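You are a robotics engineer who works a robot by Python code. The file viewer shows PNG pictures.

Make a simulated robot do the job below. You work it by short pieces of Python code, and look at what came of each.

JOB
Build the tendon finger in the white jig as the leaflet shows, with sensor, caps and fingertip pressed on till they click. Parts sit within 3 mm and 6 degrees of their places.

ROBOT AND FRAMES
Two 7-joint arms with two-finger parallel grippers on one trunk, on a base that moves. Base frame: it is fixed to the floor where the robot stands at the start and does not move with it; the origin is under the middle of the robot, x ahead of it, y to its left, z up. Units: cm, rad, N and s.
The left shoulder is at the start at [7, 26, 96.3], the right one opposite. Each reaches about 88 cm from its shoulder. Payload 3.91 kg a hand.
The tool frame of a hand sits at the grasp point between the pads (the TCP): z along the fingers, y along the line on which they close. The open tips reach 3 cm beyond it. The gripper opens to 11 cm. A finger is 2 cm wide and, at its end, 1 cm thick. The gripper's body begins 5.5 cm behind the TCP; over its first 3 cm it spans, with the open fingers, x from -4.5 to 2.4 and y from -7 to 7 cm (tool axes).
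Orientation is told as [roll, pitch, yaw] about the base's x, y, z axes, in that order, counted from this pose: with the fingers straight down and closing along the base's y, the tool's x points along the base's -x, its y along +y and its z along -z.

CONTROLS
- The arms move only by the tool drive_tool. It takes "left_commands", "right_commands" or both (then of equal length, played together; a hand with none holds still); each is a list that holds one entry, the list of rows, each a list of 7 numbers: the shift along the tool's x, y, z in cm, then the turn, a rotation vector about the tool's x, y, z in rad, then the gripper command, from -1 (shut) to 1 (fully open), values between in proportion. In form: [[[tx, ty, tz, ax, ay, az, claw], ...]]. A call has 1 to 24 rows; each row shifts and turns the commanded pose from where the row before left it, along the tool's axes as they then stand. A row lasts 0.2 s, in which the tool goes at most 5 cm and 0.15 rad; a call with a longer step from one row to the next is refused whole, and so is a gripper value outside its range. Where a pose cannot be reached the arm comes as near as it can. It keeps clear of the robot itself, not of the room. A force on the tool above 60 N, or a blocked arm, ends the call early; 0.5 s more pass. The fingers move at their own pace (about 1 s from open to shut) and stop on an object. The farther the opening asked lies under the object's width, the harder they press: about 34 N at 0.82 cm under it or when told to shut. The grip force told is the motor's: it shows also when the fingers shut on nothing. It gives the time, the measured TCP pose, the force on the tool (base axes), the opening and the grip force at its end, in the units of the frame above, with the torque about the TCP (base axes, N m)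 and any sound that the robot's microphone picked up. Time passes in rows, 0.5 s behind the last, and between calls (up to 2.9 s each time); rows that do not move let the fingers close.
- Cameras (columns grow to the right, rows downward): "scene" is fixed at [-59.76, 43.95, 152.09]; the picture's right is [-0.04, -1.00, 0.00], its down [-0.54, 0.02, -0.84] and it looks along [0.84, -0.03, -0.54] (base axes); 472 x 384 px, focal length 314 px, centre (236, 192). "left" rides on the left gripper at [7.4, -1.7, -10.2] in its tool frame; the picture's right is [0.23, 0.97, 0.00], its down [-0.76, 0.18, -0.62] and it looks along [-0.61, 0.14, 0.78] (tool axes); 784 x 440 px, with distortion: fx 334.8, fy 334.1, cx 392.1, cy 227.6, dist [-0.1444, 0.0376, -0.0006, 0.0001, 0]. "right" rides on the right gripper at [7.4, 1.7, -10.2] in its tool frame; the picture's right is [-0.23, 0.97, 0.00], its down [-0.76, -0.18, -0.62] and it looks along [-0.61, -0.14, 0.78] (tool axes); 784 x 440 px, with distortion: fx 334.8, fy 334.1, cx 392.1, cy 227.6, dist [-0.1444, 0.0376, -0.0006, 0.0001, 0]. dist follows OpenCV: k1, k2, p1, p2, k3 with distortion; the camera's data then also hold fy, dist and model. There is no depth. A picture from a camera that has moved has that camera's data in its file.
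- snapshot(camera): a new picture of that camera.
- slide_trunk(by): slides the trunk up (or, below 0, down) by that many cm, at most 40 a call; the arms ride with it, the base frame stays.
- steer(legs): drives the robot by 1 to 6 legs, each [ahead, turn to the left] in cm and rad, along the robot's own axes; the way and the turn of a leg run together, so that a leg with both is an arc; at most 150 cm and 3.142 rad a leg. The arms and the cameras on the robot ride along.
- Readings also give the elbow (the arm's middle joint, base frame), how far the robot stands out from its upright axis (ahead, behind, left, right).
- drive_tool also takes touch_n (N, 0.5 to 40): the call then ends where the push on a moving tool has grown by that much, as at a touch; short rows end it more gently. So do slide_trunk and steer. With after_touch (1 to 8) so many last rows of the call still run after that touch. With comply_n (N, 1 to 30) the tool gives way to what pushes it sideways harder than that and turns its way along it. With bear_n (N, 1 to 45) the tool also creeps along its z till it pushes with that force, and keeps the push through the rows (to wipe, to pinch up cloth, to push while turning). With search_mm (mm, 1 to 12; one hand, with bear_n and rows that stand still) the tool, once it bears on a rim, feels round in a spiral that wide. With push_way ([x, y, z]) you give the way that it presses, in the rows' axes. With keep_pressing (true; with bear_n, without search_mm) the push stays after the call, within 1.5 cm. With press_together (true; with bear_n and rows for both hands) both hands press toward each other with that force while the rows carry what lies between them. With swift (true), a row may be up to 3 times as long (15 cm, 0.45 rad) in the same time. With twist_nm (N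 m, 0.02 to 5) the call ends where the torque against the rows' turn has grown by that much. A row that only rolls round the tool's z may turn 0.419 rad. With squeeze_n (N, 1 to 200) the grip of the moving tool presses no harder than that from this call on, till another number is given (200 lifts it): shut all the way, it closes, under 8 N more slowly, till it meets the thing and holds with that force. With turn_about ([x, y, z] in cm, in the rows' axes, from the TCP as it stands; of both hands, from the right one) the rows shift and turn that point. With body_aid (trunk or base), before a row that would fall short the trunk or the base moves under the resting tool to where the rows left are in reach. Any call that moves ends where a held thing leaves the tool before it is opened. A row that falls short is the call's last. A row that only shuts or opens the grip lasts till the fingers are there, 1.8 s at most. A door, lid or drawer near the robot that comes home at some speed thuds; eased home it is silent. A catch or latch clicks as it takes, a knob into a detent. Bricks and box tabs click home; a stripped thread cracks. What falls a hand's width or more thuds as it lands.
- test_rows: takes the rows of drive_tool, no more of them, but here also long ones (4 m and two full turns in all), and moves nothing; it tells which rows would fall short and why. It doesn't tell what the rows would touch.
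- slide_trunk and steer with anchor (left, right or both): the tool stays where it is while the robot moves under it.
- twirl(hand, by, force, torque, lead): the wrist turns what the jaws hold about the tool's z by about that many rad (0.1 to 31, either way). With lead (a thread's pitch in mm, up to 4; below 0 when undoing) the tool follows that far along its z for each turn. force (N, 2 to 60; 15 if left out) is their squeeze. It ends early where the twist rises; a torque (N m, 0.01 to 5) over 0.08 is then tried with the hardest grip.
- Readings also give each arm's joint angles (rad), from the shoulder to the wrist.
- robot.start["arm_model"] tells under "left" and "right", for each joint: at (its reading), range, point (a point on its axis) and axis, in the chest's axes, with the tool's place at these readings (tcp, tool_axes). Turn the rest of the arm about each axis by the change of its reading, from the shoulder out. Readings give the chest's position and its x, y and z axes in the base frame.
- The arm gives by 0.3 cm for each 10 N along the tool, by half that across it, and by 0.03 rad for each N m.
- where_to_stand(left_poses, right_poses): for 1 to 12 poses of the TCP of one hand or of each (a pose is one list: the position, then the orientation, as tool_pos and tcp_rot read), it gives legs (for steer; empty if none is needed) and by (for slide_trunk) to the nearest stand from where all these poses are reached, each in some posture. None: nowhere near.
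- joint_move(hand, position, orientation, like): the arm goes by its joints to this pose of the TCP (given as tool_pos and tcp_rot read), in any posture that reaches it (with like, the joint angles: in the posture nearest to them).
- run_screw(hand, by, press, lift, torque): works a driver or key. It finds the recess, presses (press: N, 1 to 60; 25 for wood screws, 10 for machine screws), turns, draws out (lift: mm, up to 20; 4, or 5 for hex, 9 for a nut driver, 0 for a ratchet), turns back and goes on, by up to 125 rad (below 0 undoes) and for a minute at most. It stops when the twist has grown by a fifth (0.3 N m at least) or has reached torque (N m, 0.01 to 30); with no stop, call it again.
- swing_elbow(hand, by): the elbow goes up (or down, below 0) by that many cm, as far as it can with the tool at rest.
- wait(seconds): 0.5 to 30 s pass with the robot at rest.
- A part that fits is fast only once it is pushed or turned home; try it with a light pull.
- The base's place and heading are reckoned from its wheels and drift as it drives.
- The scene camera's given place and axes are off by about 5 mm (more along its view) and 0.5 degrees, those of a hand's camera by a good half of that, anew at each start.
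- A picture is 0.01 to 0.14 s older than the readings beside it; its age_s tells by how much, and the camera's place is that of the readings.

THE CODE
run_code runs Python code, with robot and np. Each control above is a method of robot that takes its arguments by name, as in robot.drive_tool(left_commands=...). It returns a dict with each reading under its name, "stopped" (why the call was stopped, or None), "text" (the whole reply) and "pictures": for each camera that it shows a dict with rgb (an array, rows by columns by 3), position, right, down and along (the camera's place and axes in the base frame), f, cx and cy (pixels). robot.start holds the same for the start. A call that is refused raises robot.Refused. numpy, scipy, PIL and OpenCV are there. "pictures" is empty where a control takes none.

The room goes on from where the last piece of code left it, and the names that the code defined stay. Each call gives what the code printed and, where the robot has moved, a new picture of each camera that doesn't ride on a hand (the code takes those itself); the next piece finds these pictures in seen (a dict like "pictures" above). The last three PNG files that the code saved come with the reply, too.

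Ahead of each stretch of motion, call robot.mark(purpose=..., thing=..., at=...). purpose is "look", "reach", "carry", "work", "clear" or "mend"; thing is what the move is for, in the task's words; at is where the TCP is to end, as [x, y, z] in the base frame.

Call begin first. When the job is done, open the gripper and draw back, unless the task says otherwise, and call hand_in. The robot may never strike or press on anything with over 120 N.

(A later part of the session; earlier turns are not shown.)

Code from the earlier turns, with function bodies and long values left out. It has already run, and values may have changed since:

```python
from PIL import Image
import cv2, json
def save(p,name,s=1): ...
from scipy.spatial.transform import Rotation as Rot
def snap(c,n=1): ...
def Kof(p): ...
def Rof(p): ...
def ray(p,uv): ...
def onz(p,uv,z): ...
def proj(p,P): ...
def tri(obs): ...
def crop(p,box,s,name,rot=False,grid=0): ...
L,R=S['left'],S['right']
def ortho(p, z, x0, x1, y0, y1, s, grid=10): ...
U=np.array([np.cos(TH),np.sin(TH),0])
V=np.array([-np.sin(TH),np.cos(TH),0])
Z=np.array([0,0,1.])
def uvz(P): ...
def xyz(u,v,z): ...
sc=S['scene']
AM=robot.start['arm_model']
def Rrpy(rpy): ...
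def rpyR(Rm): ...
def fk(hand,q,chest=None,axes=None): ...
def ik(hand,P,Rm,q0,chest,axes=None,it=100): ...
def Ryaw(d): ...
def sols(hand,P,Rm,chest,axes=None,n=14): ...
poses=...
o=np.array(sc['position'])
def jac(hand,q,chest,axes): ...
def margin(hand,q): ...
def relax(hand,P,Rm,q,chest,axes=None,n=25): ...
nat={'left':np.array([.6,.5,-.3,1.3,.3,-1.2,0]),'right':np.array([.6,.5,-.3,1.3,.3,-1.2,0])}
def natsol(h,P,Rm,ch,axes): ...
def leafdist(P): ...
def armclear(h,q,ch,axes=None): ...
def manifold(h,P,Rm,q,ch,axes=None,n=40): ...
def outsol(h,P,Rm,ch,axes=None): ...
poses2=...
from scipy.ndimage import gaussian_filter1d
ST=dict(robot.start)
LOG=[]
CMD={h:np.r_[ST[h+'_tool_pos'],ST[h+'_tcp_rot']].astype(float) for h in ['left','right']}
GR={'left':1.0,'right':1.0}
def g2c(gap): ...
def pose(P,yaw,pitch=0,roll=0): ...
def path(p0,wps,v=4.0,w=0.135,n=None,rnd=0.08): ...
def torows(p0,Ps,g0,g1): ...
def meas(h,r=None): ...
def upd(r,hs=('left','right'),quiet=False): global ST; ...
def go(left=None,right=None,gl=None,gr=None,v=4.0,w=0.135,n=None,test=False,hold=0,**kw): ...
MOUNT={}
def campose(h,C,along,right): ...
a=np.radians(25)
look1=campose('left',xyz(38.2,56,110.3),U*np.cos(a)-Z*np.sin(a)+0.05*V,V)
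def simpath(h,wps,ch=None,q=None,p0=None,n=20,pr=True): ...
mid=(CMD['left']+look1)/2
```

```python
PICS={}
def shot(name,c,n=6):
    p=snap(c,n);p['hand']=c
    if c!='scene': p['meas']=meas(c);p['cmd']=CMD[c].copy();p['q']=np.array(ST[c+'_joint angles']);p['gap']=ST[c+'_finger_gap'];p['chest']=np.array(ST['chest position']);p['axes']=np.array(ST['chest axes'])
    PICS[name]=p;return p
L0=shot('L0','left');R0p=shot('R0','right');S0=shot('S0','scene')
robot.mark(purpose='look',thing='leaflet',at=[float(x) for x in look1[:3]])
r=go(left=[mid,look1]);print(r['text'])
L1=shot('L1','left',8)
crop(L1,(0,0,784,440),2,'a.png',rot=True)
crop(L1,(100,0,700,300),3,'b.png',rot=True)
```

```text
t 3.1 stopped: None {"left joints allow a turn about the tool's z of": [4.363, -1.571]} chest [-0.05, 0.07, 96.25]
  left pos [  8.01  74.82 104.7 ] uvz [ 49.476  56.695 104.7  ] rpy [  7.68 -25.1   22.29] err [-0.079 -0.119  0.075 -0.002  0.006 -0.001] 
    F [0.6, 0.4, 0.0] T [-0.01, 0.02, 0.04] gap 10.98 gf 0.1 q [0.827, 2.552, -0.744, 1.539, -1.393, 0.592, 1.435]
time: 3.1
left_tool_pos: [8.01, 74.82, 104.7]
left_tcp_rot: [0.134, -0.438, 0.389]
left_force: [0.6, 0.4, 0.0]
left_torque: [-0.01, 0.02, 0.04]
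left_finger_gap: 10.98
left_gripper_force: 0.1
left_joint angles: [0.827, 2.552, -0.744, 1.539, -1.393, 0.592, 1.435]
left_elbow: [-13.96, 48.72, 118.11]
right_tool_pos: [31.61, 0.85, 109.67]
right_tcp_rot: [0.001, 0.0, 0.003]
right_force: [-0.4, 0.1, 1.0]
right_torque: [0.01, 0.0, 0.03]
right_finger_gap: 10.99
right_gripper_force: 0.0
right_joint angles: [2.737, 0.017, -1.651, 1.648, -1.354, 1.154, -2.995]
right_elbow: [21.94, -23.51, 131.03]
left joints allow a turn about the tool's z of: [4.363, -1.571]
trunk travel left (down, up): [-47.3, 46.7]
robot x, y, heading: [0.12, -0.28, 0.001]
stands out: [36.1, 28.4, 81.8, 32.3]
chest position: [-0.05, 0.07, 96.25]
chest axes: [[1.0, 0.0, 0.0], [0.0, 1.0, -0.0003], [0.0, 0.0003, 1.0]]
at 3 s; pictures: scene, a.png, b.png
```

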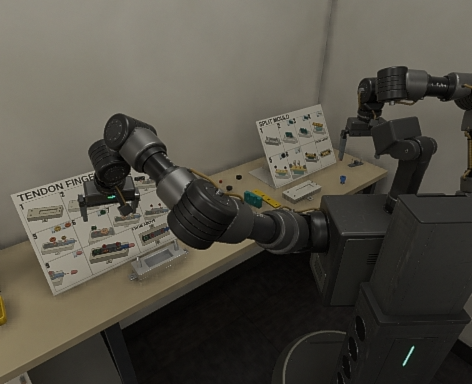

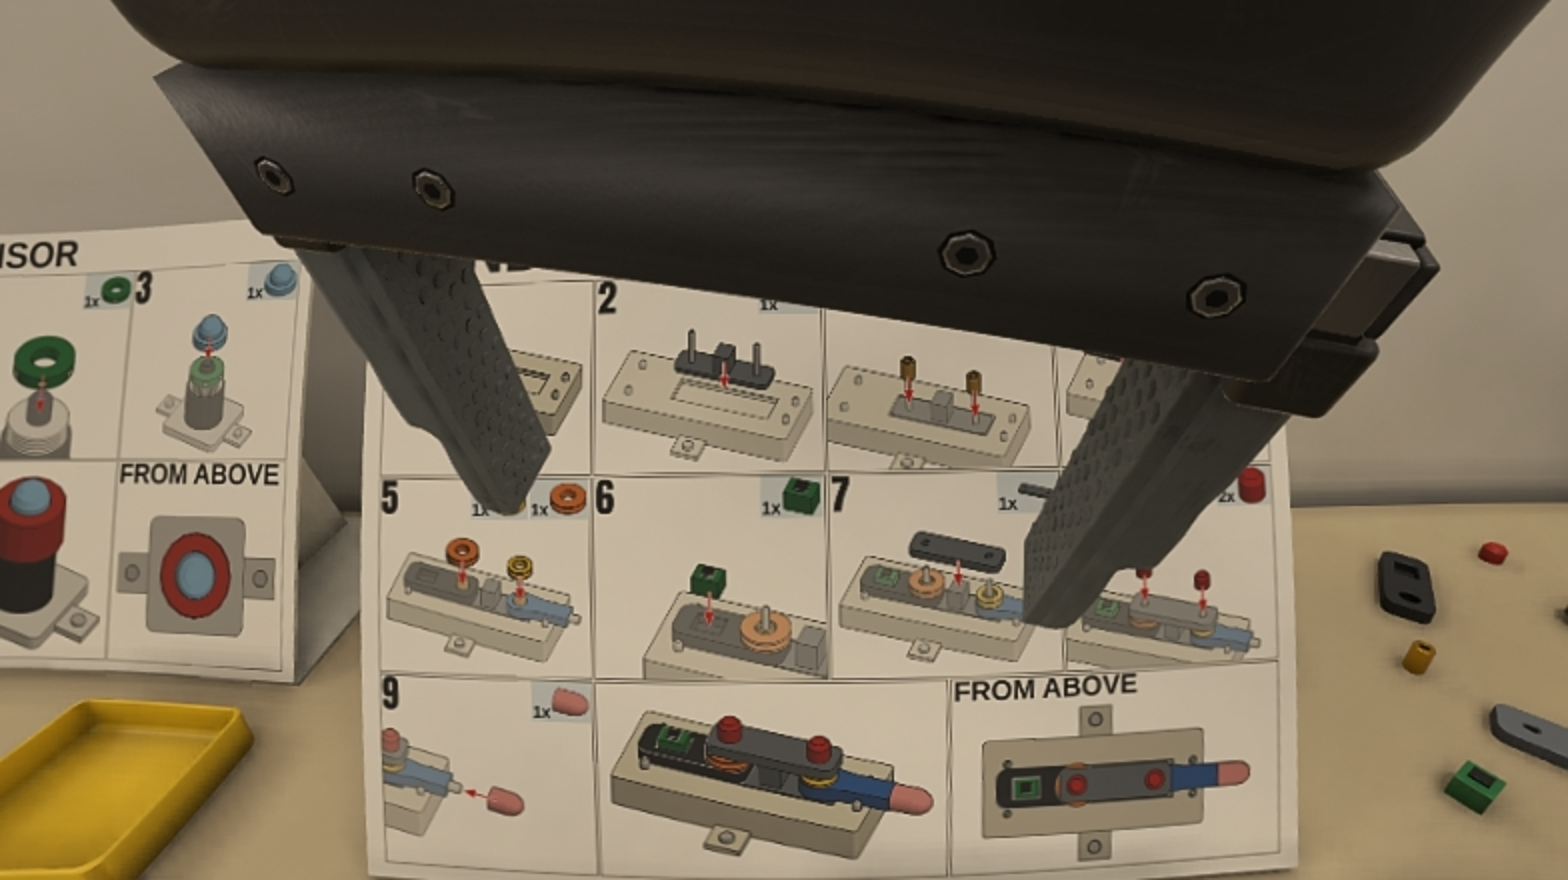

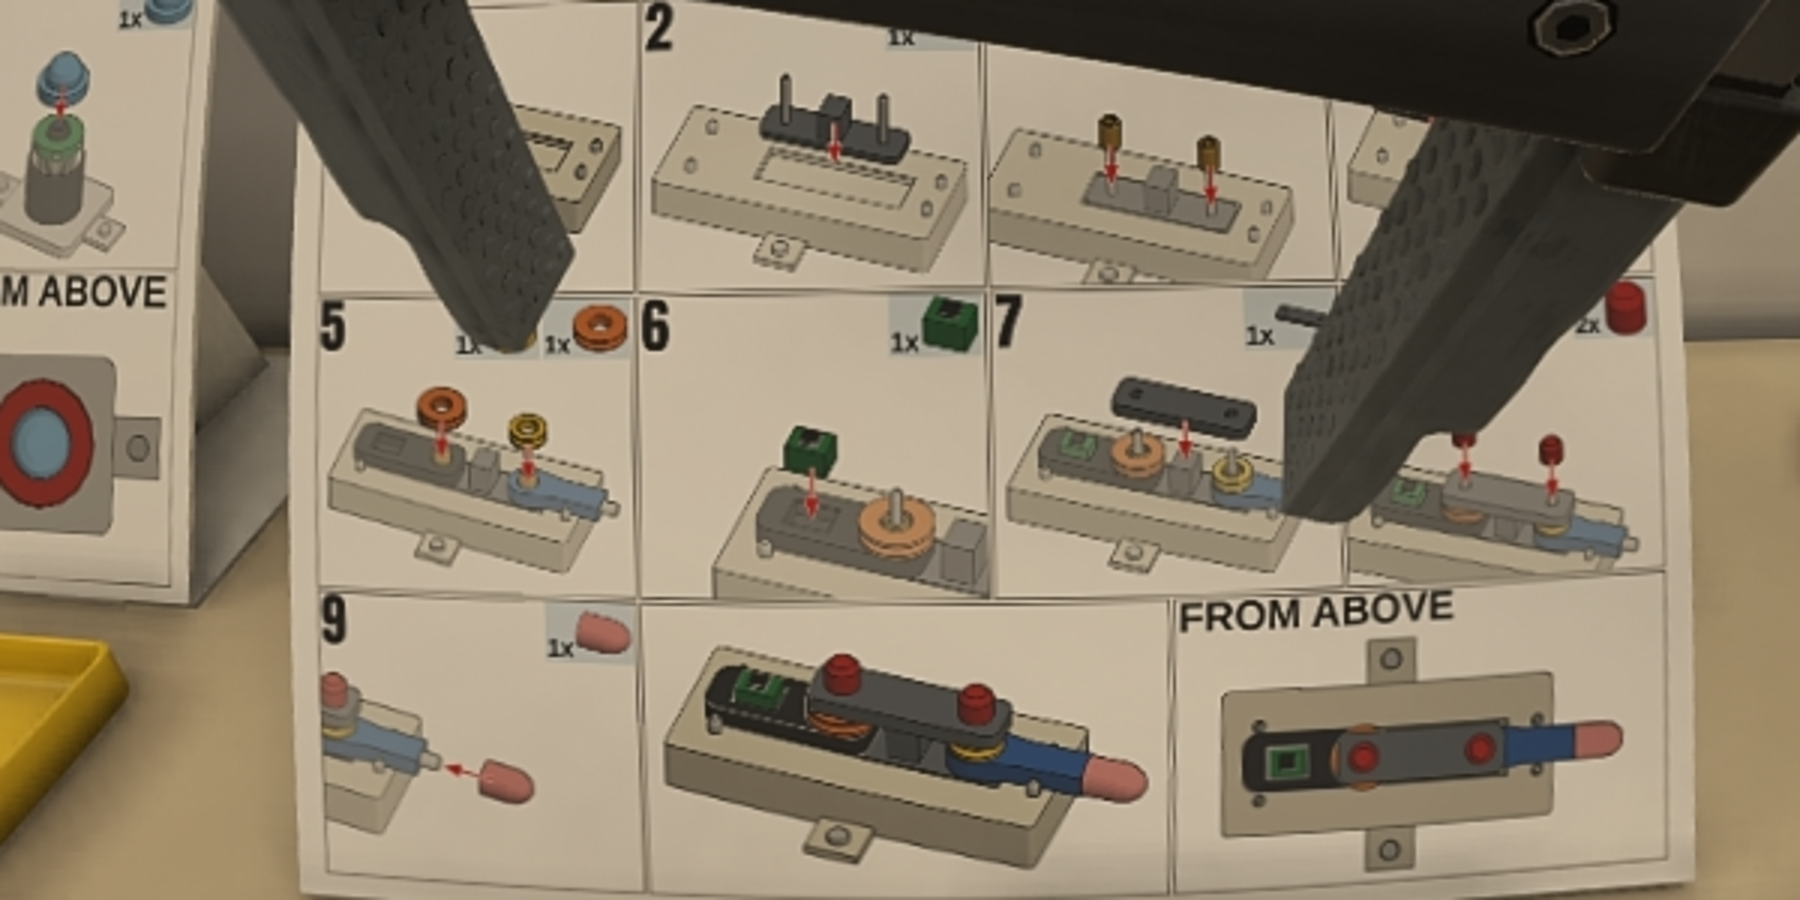

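```python
def warp(p,O,ex,ey,w,h,s):
    a=(np.arange(int(w*s))+.5)/s;b=(np.arange(int(h*s))+.5)/s;A,B=np.meshgrid(a,b)
    P=O+A.reshape(-1,1)*ex+B.reshape(-1,1)*ey
    uv=fproj(p,P).astype(np.float32)
    return cv2.remap(np.asarray(p['rgb']).astype(np.uint8),uv[:,0].reshape(A.shape),uv[:,1].reshape(A.shape),cv2.INTER_CUBIC)
def fproj(p,P):
    c=(np.array(P,float).reshape(-1,3)-np.array(p['position']))@Rof(p).T
    n=c[:,:2]/c[:,2:3]; r2=(n**2).sum(1); d=np.array(p.get('dist',np.zeros(5)),float)
    f=1+d[0]*r2+d[1]*r2**2
    xd=n[:,0]*f+2*d[2]*n[:,0]*n[:,1]+d[3]*(r2+2*n[:,0]**2); yd=n[:,1]*f+d[2]*(r2+2*n[:,1]**2)+2*d[3]*n[:,0]*n[:,1]
    uv=np.c_[xd*p['f']+p['cx'],yd*p.get('fy',p['f'])+p['cy']];uv[(c[:,2]<=0)|(r2>4)]=-100
    return uv
dn=xyz(55-69.2,0,79.2-106.5);dn/=np.linalg.norm(dn)
Image.fromarray(warp(L1,xyz(69.2,77,106.5)+dn*11,-V,dn,43,21,40)).save('a.png')
Image.fromarray(warp(L1,xyz(69.2,68,106.5)+dn*2,-V,dn,24,11,60)).save('b.png')
S1=shot('S1','scene',8);crop(S1,(215,140,395,215),9,'c.png')
def r2(x,y): return (784-x/2-.5,440-y/2-.5)
def h2(x,y): return (x/2-.5,y/2-.5)
for n,a,b in [('bush top',r2(1426,646),h2(811,269)),('sensor chip',r2(1481,777),h2(833,80)),('black hole',r2(1409,598),h2(780,367)),('cover hole',r2(1534,729),h2(741,191)),('cap',r2(1493,553),h2(651,483))]:
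    print(n,tri([(L1,a),(L0,b)]))
for p in (L0,L1):
    m=p['meas'];Rt=Rrpy(m[3:]);print(Rt.T@(p['position']-m[:3]),Rot.from_matrix((Rof(p)@Rt)@MOUNT['left'][1].T).as_rotvec(), fk('left',p['q'],p['chest'],p['axes'])[0]-m[:3])
print(L['position'],L0['position'],R['position'],R0p['position'])
```

```text
bush top (array([43.398, 53.47 , 82.298]), [0.123, 0.123])
sensor chip (array([34.315, 52.202, 81.734]), [0.132, 0.132])
black hole (array([50.155, 53.369, 81.318]), [0.107, 0.107])
cover hole (array([40.491, 49.054, 81.221]), [0.203, 0.203])
cap (array([61.207, 46.863, 81.037]), [0.126, 0.126])
[  7.47   -1.86  -10.183] [-0. -0.  0.] [-0.042 -0.164  0.081]
[  7.497  -1.691 -10.178] [ 0.001 -0.    -0.001] [-0.014  0.028 -0.044]
[ 30.3   49.11 115.46] [ 30.3   49.11 115.46] [ 24.37   2.52 119.98] [ 24.37   2.52 119.98]
at 3 s; pictures: a.png, b.png, c.png
```

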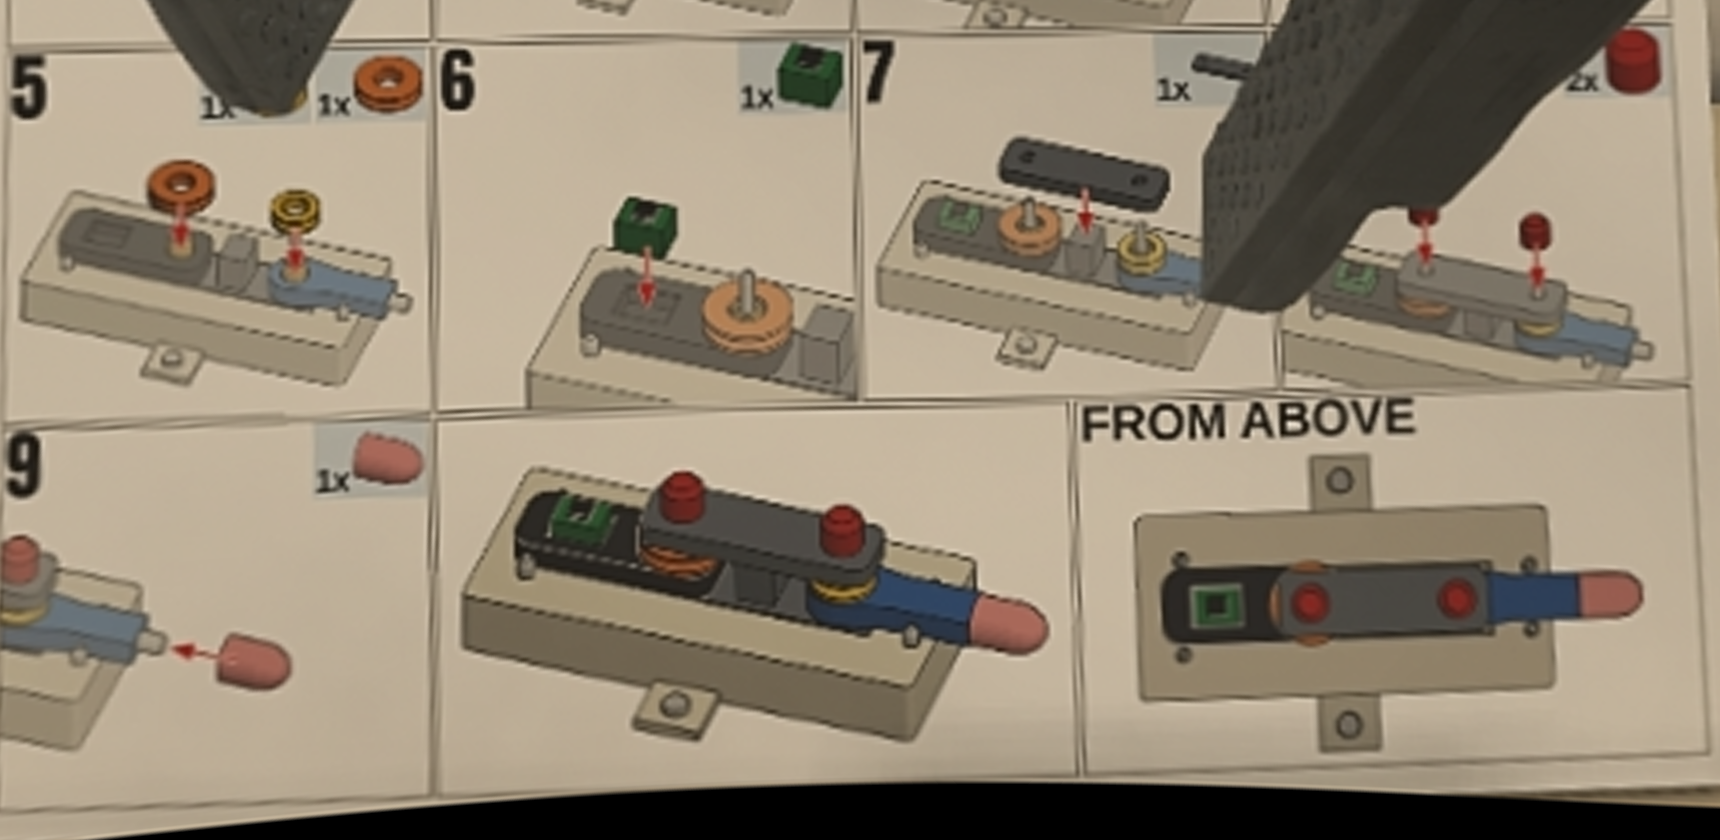

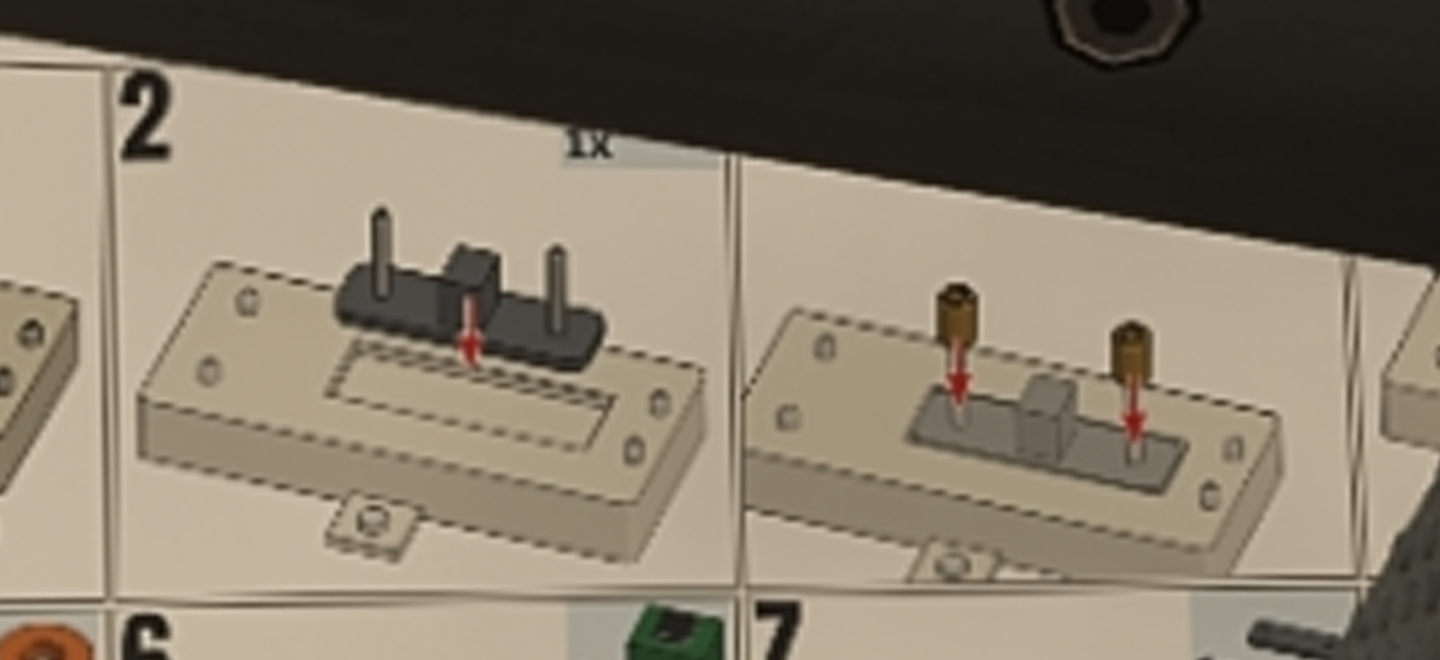

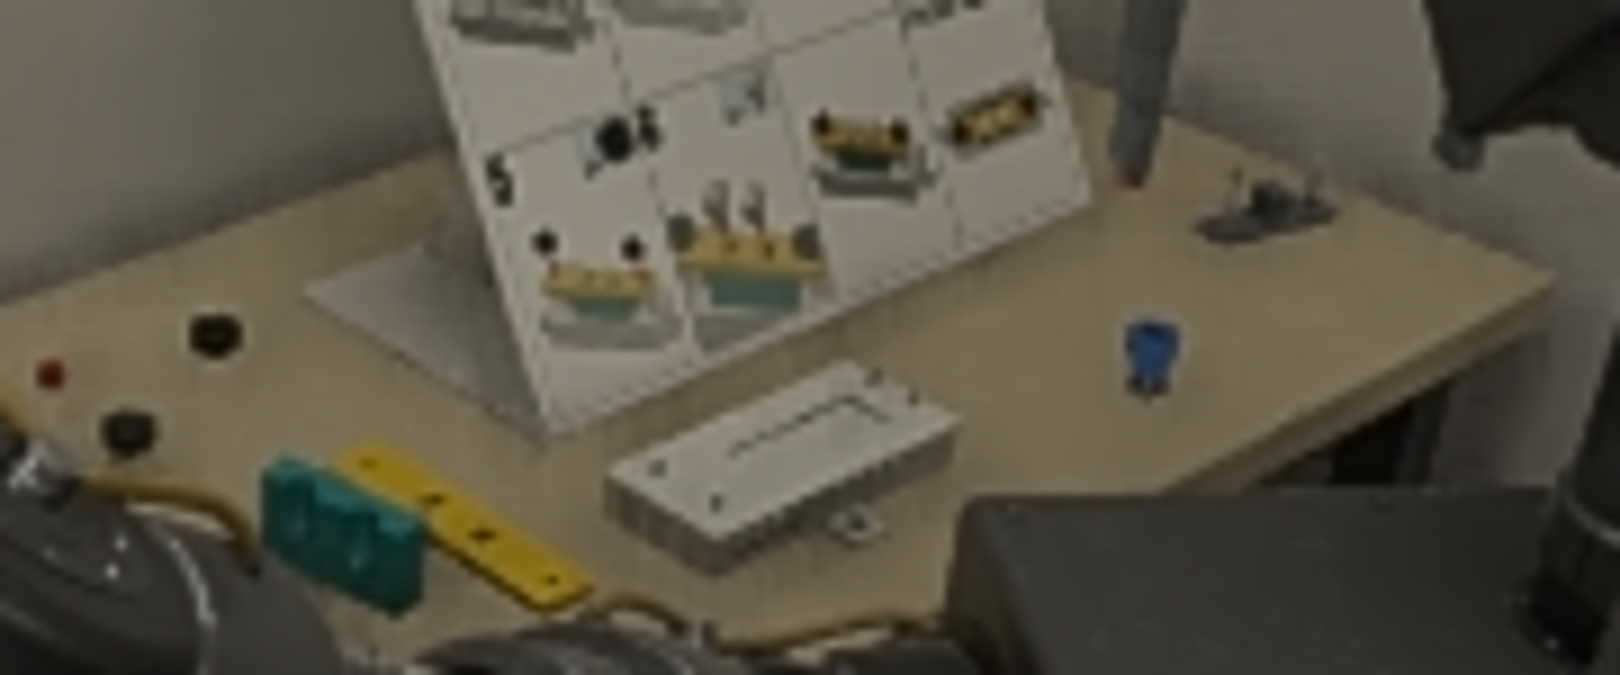

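```python
for ch in [(11,0,120),(11,0,134)]:
    print(ch)
    for h,n,P,y,pt in [('right','frame',(74,-19,84),-62,0),('right','tip',(78,-13.3,83.5),180,0),('right','jig',(53.5,9,87),-55,0),('right','jigtip',(59,1,87),-55,0),('left','yellow',(26,38.4,83.5),-55,0),('left','cap1',(29.7,43,83.5),-55,0),('left','sensor',(34.3,52.2,83.5),-55,0),('left','cap2',(61.2,46.9,83.5),-55,0),('left','jig',(55,6.5,88),-55,0),('left','jigS',(49,15,88),-55,0),('left','bush2',(39.8,79.2,84),-55,15),('left','bush2',(39.8,79.2,84),-55,0)]:
        q=outsol(h,P,Rrpy(pose(P,y,pt)[3:]),ch)
        print(' ',h,n,(float(round(margin(h,q),2)),q.round(2).tolist(),fk(h,q,np.array(ch))[2][3].round(0).tolist(),float(armclear(h,q,ch).round(1))) if q is not None else None)
```

```text
(11, 0, 120)
  right frame (0.35, [1.65, 0.19, -2.22, 1.13, -1.01, 0.32, -2.62], [56.0, -31.0, 121.0], 17.5)
  right tip (0.31, [1.54, -0.07, -2.25, 0.63, -1.1, 0.51, -0.73], [55.0, -21.0, 117.0], 11.1)
  right jig (0.11, [1.7, -0.29, -1.99, 1.53, -1.12, 0.14, -1.93], [53.0, -13.0, 123.0], 18.3)
  right jigtip (0.31, [1.73, -0.1, -2.07, 1.58, -1.06, 0.15, -2.08], [55.0, -20.0, 124.0], 18.4)
  left yellow None
  left cap1 None
  left sensor (0.26, [0.93, 1.68, -1.47, 2.25, -1.1, -0.27, 1.12], [17.0, 64.0, 121.0], 12.5)
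  left cap2 (0.35, [1.65, 0.96, -2.09, 1.57, -1.11, 0.05, 1.22], [42.0, 56.0, 120.0], 14.3)
  left jig (0.42, [1.78, 0.09, -2.08, 1.92, -1.04, 0.04, 2.39], [55.0, 27.0, 126.0], 19.0)
  left jigS (0.26, [1.79, 0.29, -2.13, 2.26, -1.05, -0.13, 2.48], [54.0, 34.0, 127.0], 19.0)
  left bush2 (0.22, [1.51, 1.47, -1.95, 1.13, -1.24, -0.07, 0.31], [25.0, 63.0, 118.0], 6.5)
  left bush2 (0.28, [1.44, 1.5, -1.89, 0.99, -1.19, 0.23, 0.15], [24.0, 64.0, 118.0], 6.7)
(11, 0, 134)
  right frame (0.42, [0.76, 0.02, -0.11, 0.73, -0.84, -1.45, 1.99], [46.0, -26.0, 109.0], 17.5)
  right tip None
  right jig (0.1, [1.3, -0.3, -2.0, 1.2, -1.16, -0.12, -2.22], [52.0, -12.0, 123.0], 18.3)
  right jigtip (0.29, [1.36, -0.12, -2.06, 1.27, -1.07, -0.07, -2.33], [54.0, -19.0, 125.0], 18.4)
  left yellow (0.23, [0.52, 1.28, -1.72, 2.28, -0.61, -0.89, 1.15], [24.0, 61.0, 122.0], 19.6)
  left cap1 (0.33, [0.56, 1.36, -1.64, 2.18, -0.66, -0.7, 1.09], [24.0, 62.0, 124.0], 18.6)
  left sensor (0.58, [0.52, 1.44, -1.46, 1.93, -0.69, -0.4, 0.9], [22.0, 63.0, 127.0], 12.5)
  left cap2 (0.52, [1.23, 0.85, -1.9, 1.25, -0.94, -0.04, 1.04], [43.0, 53.0, 124.0], 14.0)
  left jig (0.4, [1.41, 0.09, -2.08, 1.64, -1.06, -0.2, 2.15], [55.0, 27.0, 126.0], 19.0)
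  left jigS (0.4, [1.39, 0.31, -2.12, 1.97, -1.07, -0.38, 2.21], [54.0, 35.0, 126.0], 19.0)
  left bush2 (0.59, [0.92, 1.22, -1.78, 0.82, -0.87, 0.11, 0.35], [30.0, 61.0, 124.0], 7.7)
  left bush2 (0.65, [0.88, 1.23, -1.83, 0.68, -0.73, 0.49, 0.32], [29.0, 61.0, 124.0], 7.4)
at 3 s; pictures: none, as the robot has not moved
```

```python
robot.mark(purpose='reach',thing='finger frame with two pins',at=[43.6,0.8,136.4])
def sync(*hs):
    for h in hs or ('left','right'): CMD[h]=meas(h)
r=robot.slide_trunk(by=26.7);upd(r);sync()
r=robot.steer(legs=[[12,0]]);upd(r);sync();print(r['robot x, y, heading'],r['chest axes'],r['stands out'])
L2=shot('L2','left');R2=shot('R2','right')
save(L2,'a.png',2);save(R2,'b.png',2)
```

```text
t 6.8 stopped: None {} chest [-0.01, 0.02, 123.01]
  left pos [  8.05  74.84 131.26] uvz [ 49.521  56.688 131.26 ] rpy [  7.56 -25.55  22.35] err [-0.039 -0.099 26.635 -0.004 -0.002 -0.   ] 
    F [-0.1, -0.5, -0.9] T [-0.02, -0.01, 0.01] gap 10.98 gf 0.1 q [0.838, 2.553, -0.749, 1.546, -1.388, 0.592, 1.44]
  right pos [ 31.72   0.72 136.33] uvz [ 26.396 -17.604 136.33 ] rpy [0.06 0.   0.17] err [ 0.11 -0.11 26.65  0.    0.    0.  ] 
    F [0.1, 1.0, -0.7] T [0.0, 0.02, -0.04] gap 10.99 gf 0.1 q [2.731, 0.019, -1.648, 1.653, -1.353, 1.15, -2.988]
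t 8.4 stopped: None {} chest [12.43, -0.12, 123.03]
  left pos [ 20.65  74.79 131.41] uvz [ 59.813  49.42  131.41 ] rpy [  7.56 -25.38  22.4 ] err [12.6   -0.05   0.15   0.     0.003  0.001] 
    F [0.2, -0.4, 0.3] T [-0.01, 0.03, 0.01] gap 10.98 gf 0.0 q [0.836, 2.553, -0.747, 1.545, -1.388, 0.593, 1.438]
  right pos [ 44.08   0.68 136.36] uvz [ 36.498 -24.726 136.36 ] rpy [0.06 0.11 0.06] err [12.36  -0.04   0.03   0.     0.002 -0.002] 
    F [1.1, -0.3, 0.5] T [0.0, 0.01, -0.01] gap 10.99 gf 0.0 q [2.735, 0.019, -1.649, 1.651, -1.353, 1.152, -2.991]
[12.2, -0.22, -0.004] [[1.0, -0.0003, -0.0018], [0.0003, 1.0, -0.0003], [0.0018, 0.0003, 1.0]] [36.4, 28.4, 81.8, 32.3]
at 8 s; pictures: scene, a.png, b.png
```

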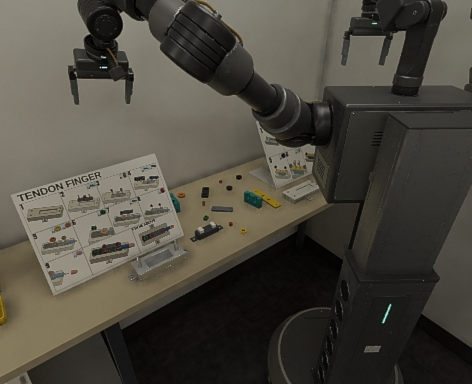

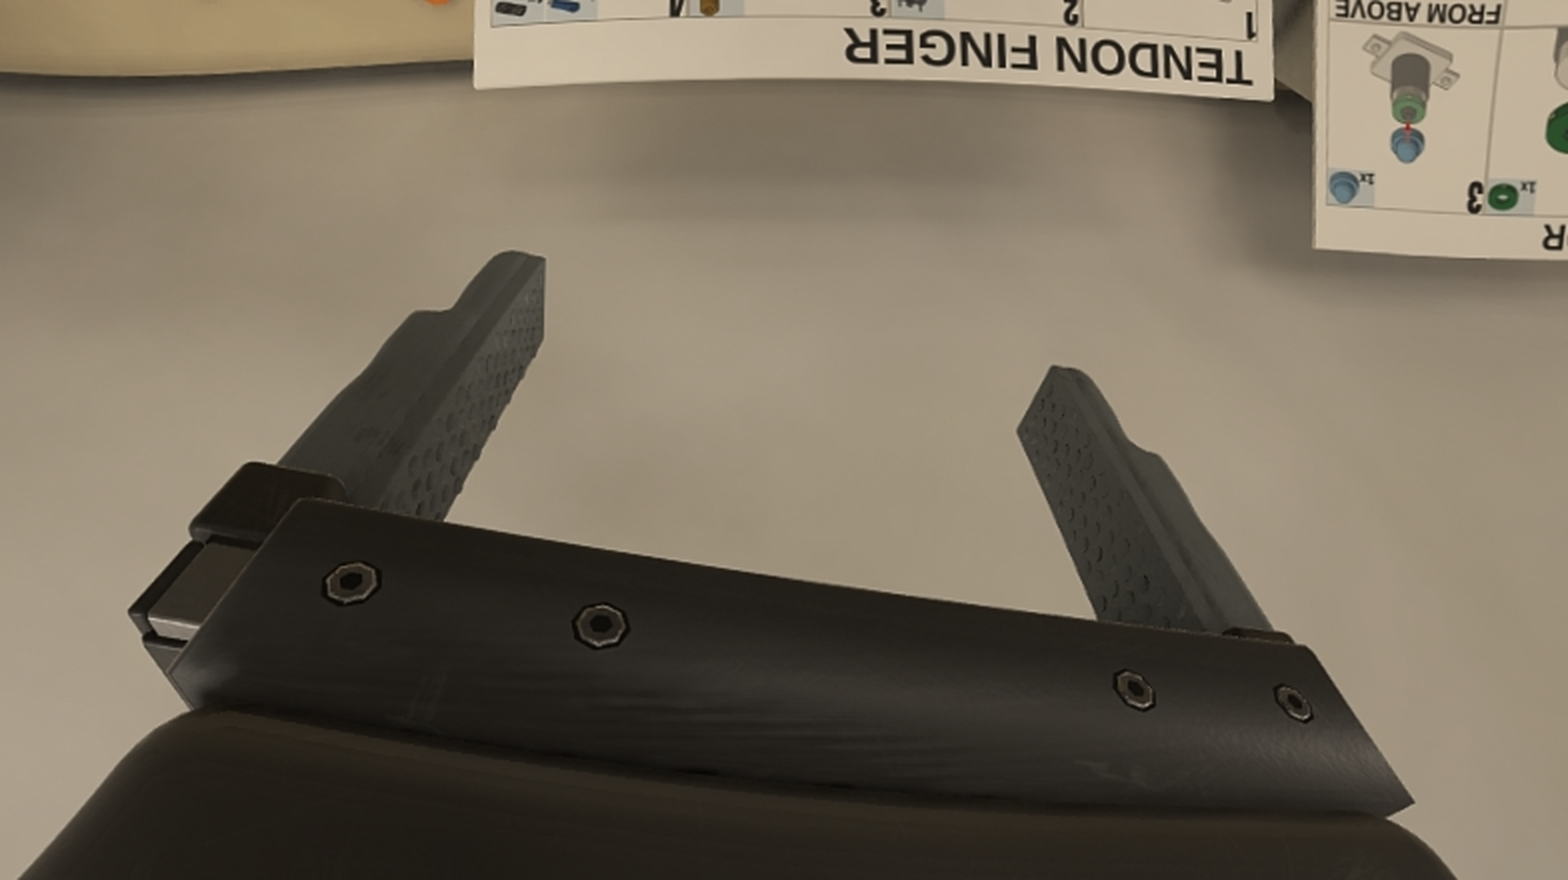

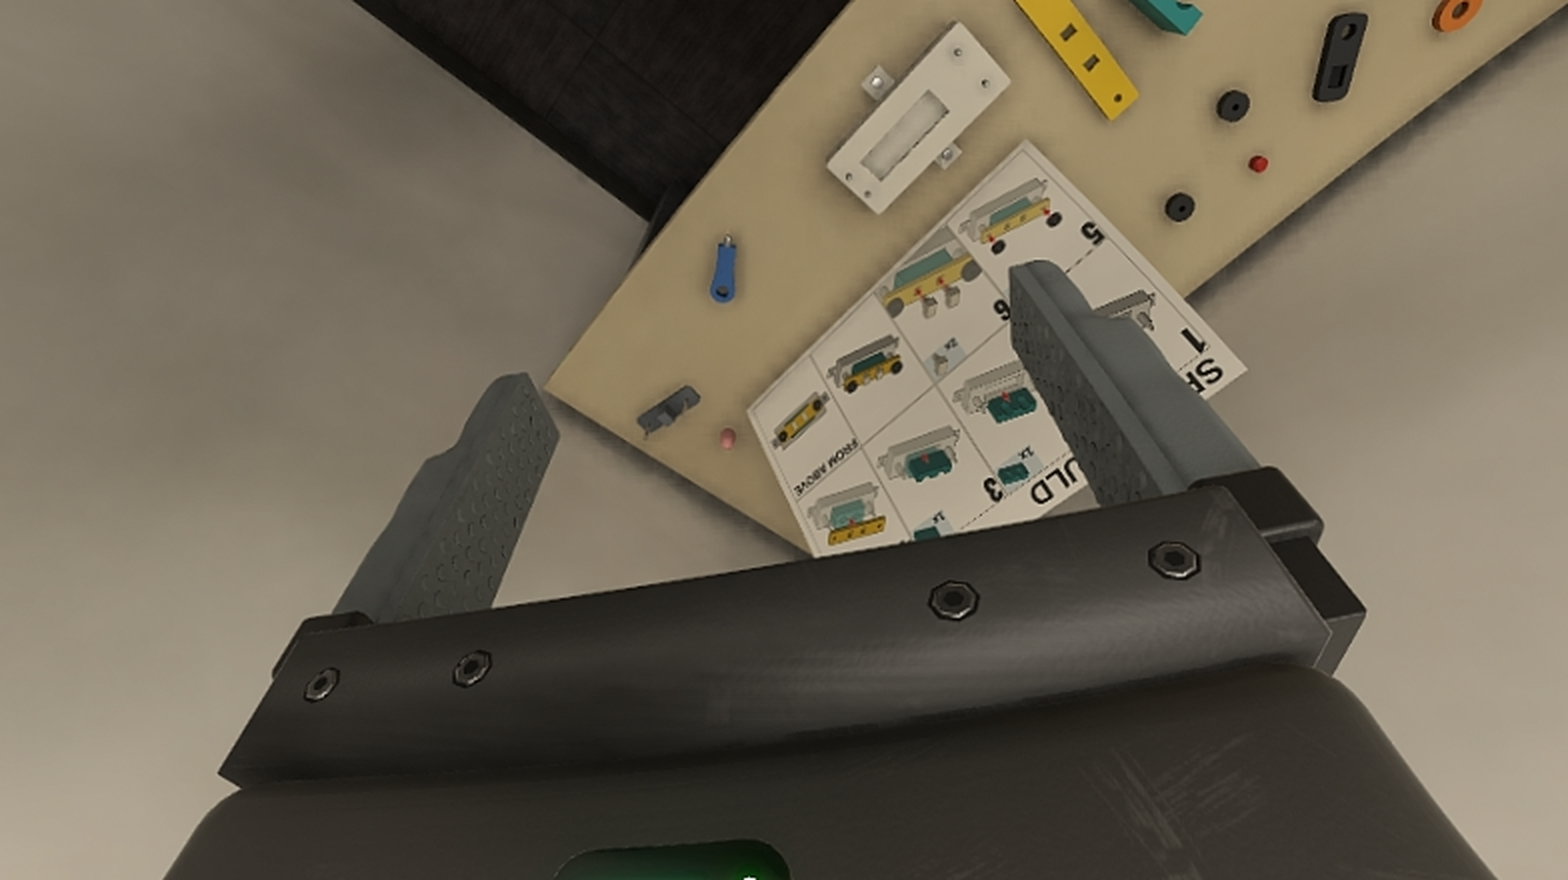

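```python
Image.fromarray(ortho(R2,80.6,40,90,-30,25,24,5)).save('a.png')
for p in (L0,L1,L2,R0p,R2):
    m=p['meas'];Rt=Rrpy(m[3:]);h=p['hand'];print(h,Rt.T@(p['position']-m[:3]),Rot.from_matrix((Rof(p)@Rt)@MOUNT[h][1].T).as_rotvec(), fk(h,p['q'],p['chest'],p['axes'])[0]-m[:3])
```

```text
left [  7.47   -1.86  -10.183] [-0. -0.  0.] [-0.042 -0.164  0.081]
left [  7.497  -1.691 -10.178] [ 0.001 -0.    -0.001] [-0.014  0.028 -0.044]
left [  7.652  -1.714 -10.053] [0.002 0.    0.   ] [-0.145 -0.199 -0.092]
right [  7.235   1.722 -10.298] [ 0. -0.  0.] [-0.118 -0.081  0.007]
right [  7.159   1.787 -10.304] [-0.002 -0.001  0.003] [-0.06  -0.098  0.003]
at 8 s; pictures: a.png
```

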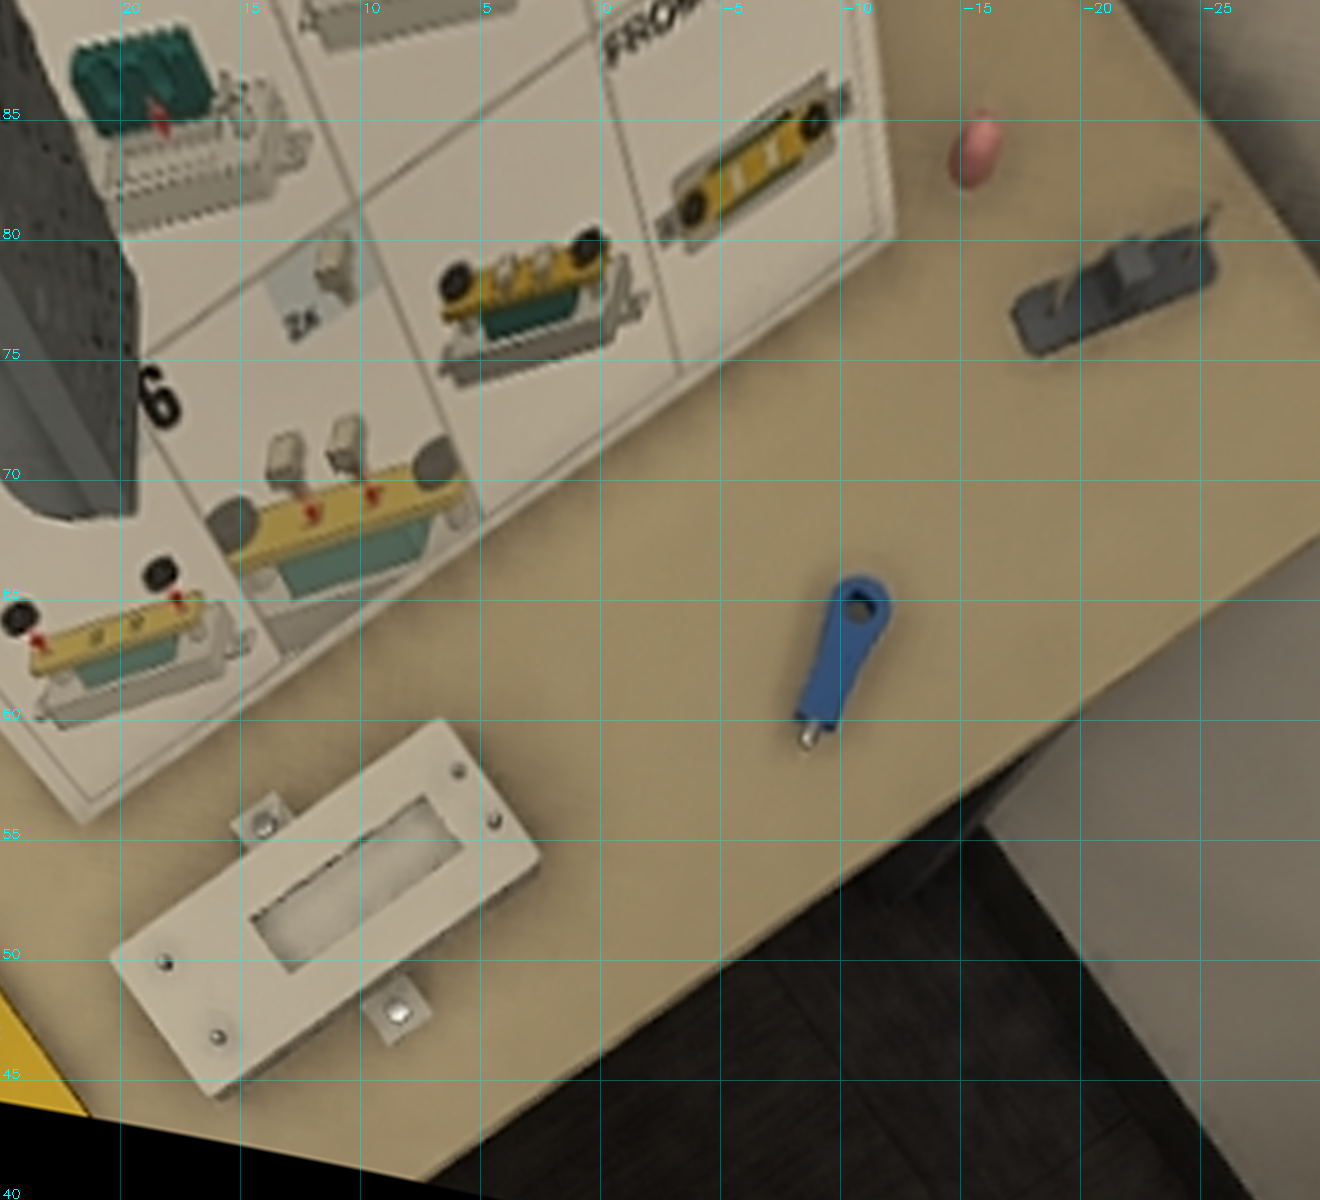

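```python
hov=pose((77.6,-21.4,92),-68)
simpath('right',[hov],n=8)
r=go(right=[hov],test=True)
if 'every row' in r['text']:
    robot.mark(purpose='reach',thing='finger frame with two pins',at=[77.8,-21.4,84.3])
    go(right=[hov],gr=g2c(4.0))
    R3=shot('R3','right');crop(R3,(0,0,784,440),2,'a.png');
```

```text
[ 37.5 -27.2 133.4] [ 2.73  0.06 -1.78  1.76 -1.12  1.11 -2.79] e0.000 m0.21 arm 53.6 hand 39.2
[ 39.5 -32.2 127.4] [ 2.64  0.11 -1.92  1.87 -0.99  0.95 -2.62] e0.000 m0.32 arm 47.8 hand 33.5
[ 41.7 -37.8 120.8] [ 2.5   0.16 -2.02  1.9  -0.98  0.77 -2.53] e0.000 m0.47 arm 41.6 hand 27.8
[ 43.9 -43.4 114.2] [ 2.33  0.19 -2.11  1.85 -1.    0.62 -2.49] e0.000 m0.45 arm 35.7 hand 22.4
[ 46.1 -49.  107.6] [ 2.16  0.23 -2.17  1.72 -1.04  0.5  -2.49] e0.000 m0.40 arm 30.3 hand 17.1
[ 48.3 -54.5 100.9] [ 1.98  0.24 -2.2   1.51 -1.06  0.42 -2.51] e0.000 m0.36 arm 25.5 hand 12.3
[ 50.3 -59.5  95. ] [ 1.82  0.23 -2.23  1.25 -1.06  0.41 -2.56] e0.000 m0.34 arm 22.3 hand 11.7
[ 51.3 -62.   92. ] [ 1.73  0.2  -2.24  1.07 -1.06  0.43 -2.59] e0.000 m0.32 arm 21.3 hand 11.7
17 rows; every row is in reach
t 12.3 stopped: None {"right joints allow a turn about the tool's z of": [5.76, -0.524]} chest [12.25, 0.02, 123.01]
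  right pos [ 77.53 -21.39  92.15] uvz [ 51.24  -61.991  92.15 ] rpy [ -0.23  -0.17 -67.9 ] err [-0.07   0.01   0.15  -0.004 -0.003  0.002] 
    F [0.5, -0.1, 0.8] T [0.02, -0.01, -0.05] gap 4.02 gf 0.1 q [1.747, 0.187, -2.285, 1.075, -1.031, 0.463, -2.574]
at 12 s; pictures: scene, a.png
```

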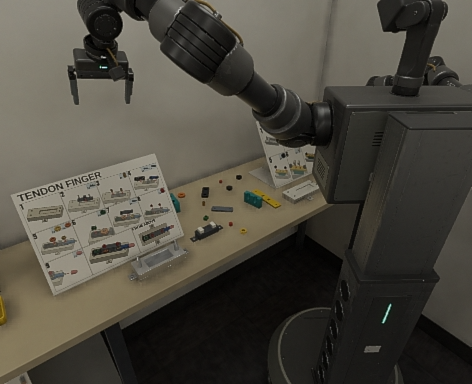

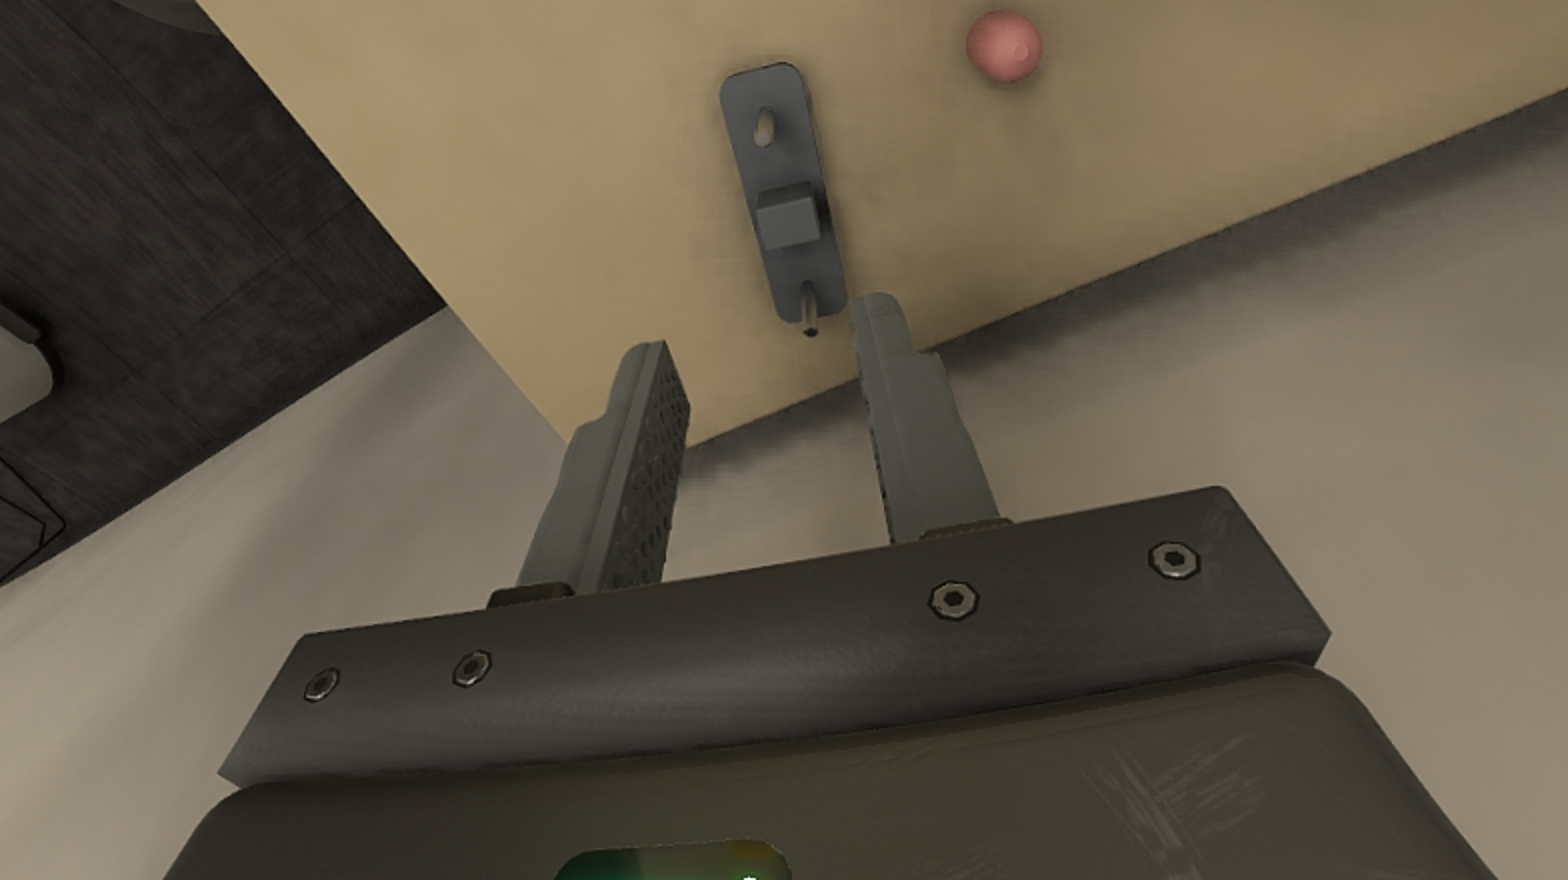

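```python
def zoom(p,box,s,name=None,marks=None,lines=None,gain=1,step=10):
    x0,y0,x1,y1=[int(b) for b in box];x0=max(x0,0);y0=max(y0,0)
    im=np.asarray(p['rgb'])[y0:y1,x0:x1].astype(np.float32)
    if gain!=1: im=255*(im/255)**(1/gain)
    im=np.clip(cv2.resize(im,None,fx=s,fy=s,interpolation=cv2.INTER_CUBIC),0,255).astype(np.uint8)
    f=lambda u,v:((u-x0+.5)*s-.5,(v-y0+.5)*s-.5)
    for u in range((x0//step+1)*step,x1,step):
        a=int(round(f(u,0)[0]));cv2.line(im,(a,0),(a,8),(0,255,255),1);cv2.putText(im,str(u),(a-12,20),0,.4,(0,255,255),1)
    for v in range((y0//step+1)*step,y1,step):
        a=int(round(f(0,v)[1]));cv2.line(im,(0,a),(8,a),(0,255,255),1);cv2.putText(im,str(v),(10,a+4),0,.4,(0,255,255),1)
    cols=[(255,0,255),(0,255,0),(0,200,255),(255,255,0)]
    for i,l in enumerate(lines or []):
        pts=np.array([f(*m) for m in l]);cv2.polylines(im,[np.round(pts*16).astype(np.int32)],False,cols[i%4],1,cv2.LINE_AA,4)
    for m in (marks if marks is not None else []):
        a,b=f(*m);cv2.drawMarker(im,(int(round(a)),int(round(b))),(255,0,255),cv2.MARKER_CROSS,9,1)
    if name:Image.fromarray(im).save(name)
    return im
def toolcam(p,t=None,Rc=None):
    h=p['hand'];q=dict(p);q['position']=MOUNT[h][0] if t is None else t;Rc=MOUNT[h][1] if Rc is None else Rc
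    q['right'],q['down'],q['along']=Rc;return q
def tips(g): return np.array([[x,s*g/2,3] for s in(-1,1) for x in (1,-1)])
for p in (R3,):
    m=p['meas'];Rt=Rrpy(m[3:]);h=p['hand'];print(h,Rt.T@(p['position']-m[:3]),Rot.from_matrix((Rof(p)@Rt)@MOUNT[h][1].T).as_rotvec(), fk(h,p['q'],p['chest'],p['axes'])[0]-m[:3])
zoom(R3,(300,20,480,220),6,'a.png',fproj(toolcam(R3),tips(4.02)),gain=1.4)
zoom(R2,(230,110,560,240),5,'b.png',fproj(toolcam(R2),tips(10.99)),gain=1.4)
zoom(L2,(230,110,560,240),5,'c.png',fproj(toolcam(L2),tips(10.98)),gain=1.4)
print(fproj(toolcam(R3),tips(4.02)),fproj(toolcam(R2),tips(10.99)),fproj(toolcam(L2),tips(10.98)))
```

```text
right [  7.365   1.787 -10.209] [-0.002  0.001  0.001] [-0.037  0.039  0.149]
[[342.036 162.387]
 [355.191 198.831]
 [431.795 143.048]
 [438.795 182.215]] [[271.256 178.782]
 [288.532 212.547]
 [513.026 126.929]
 [514.118 167.802]] [[273.521 134.57 ]
 [272.355 174.835]
 [514.012 185.383]
 [496.736 218.631]]
at 12 s; pictures: a.png, b.png, c.png
```

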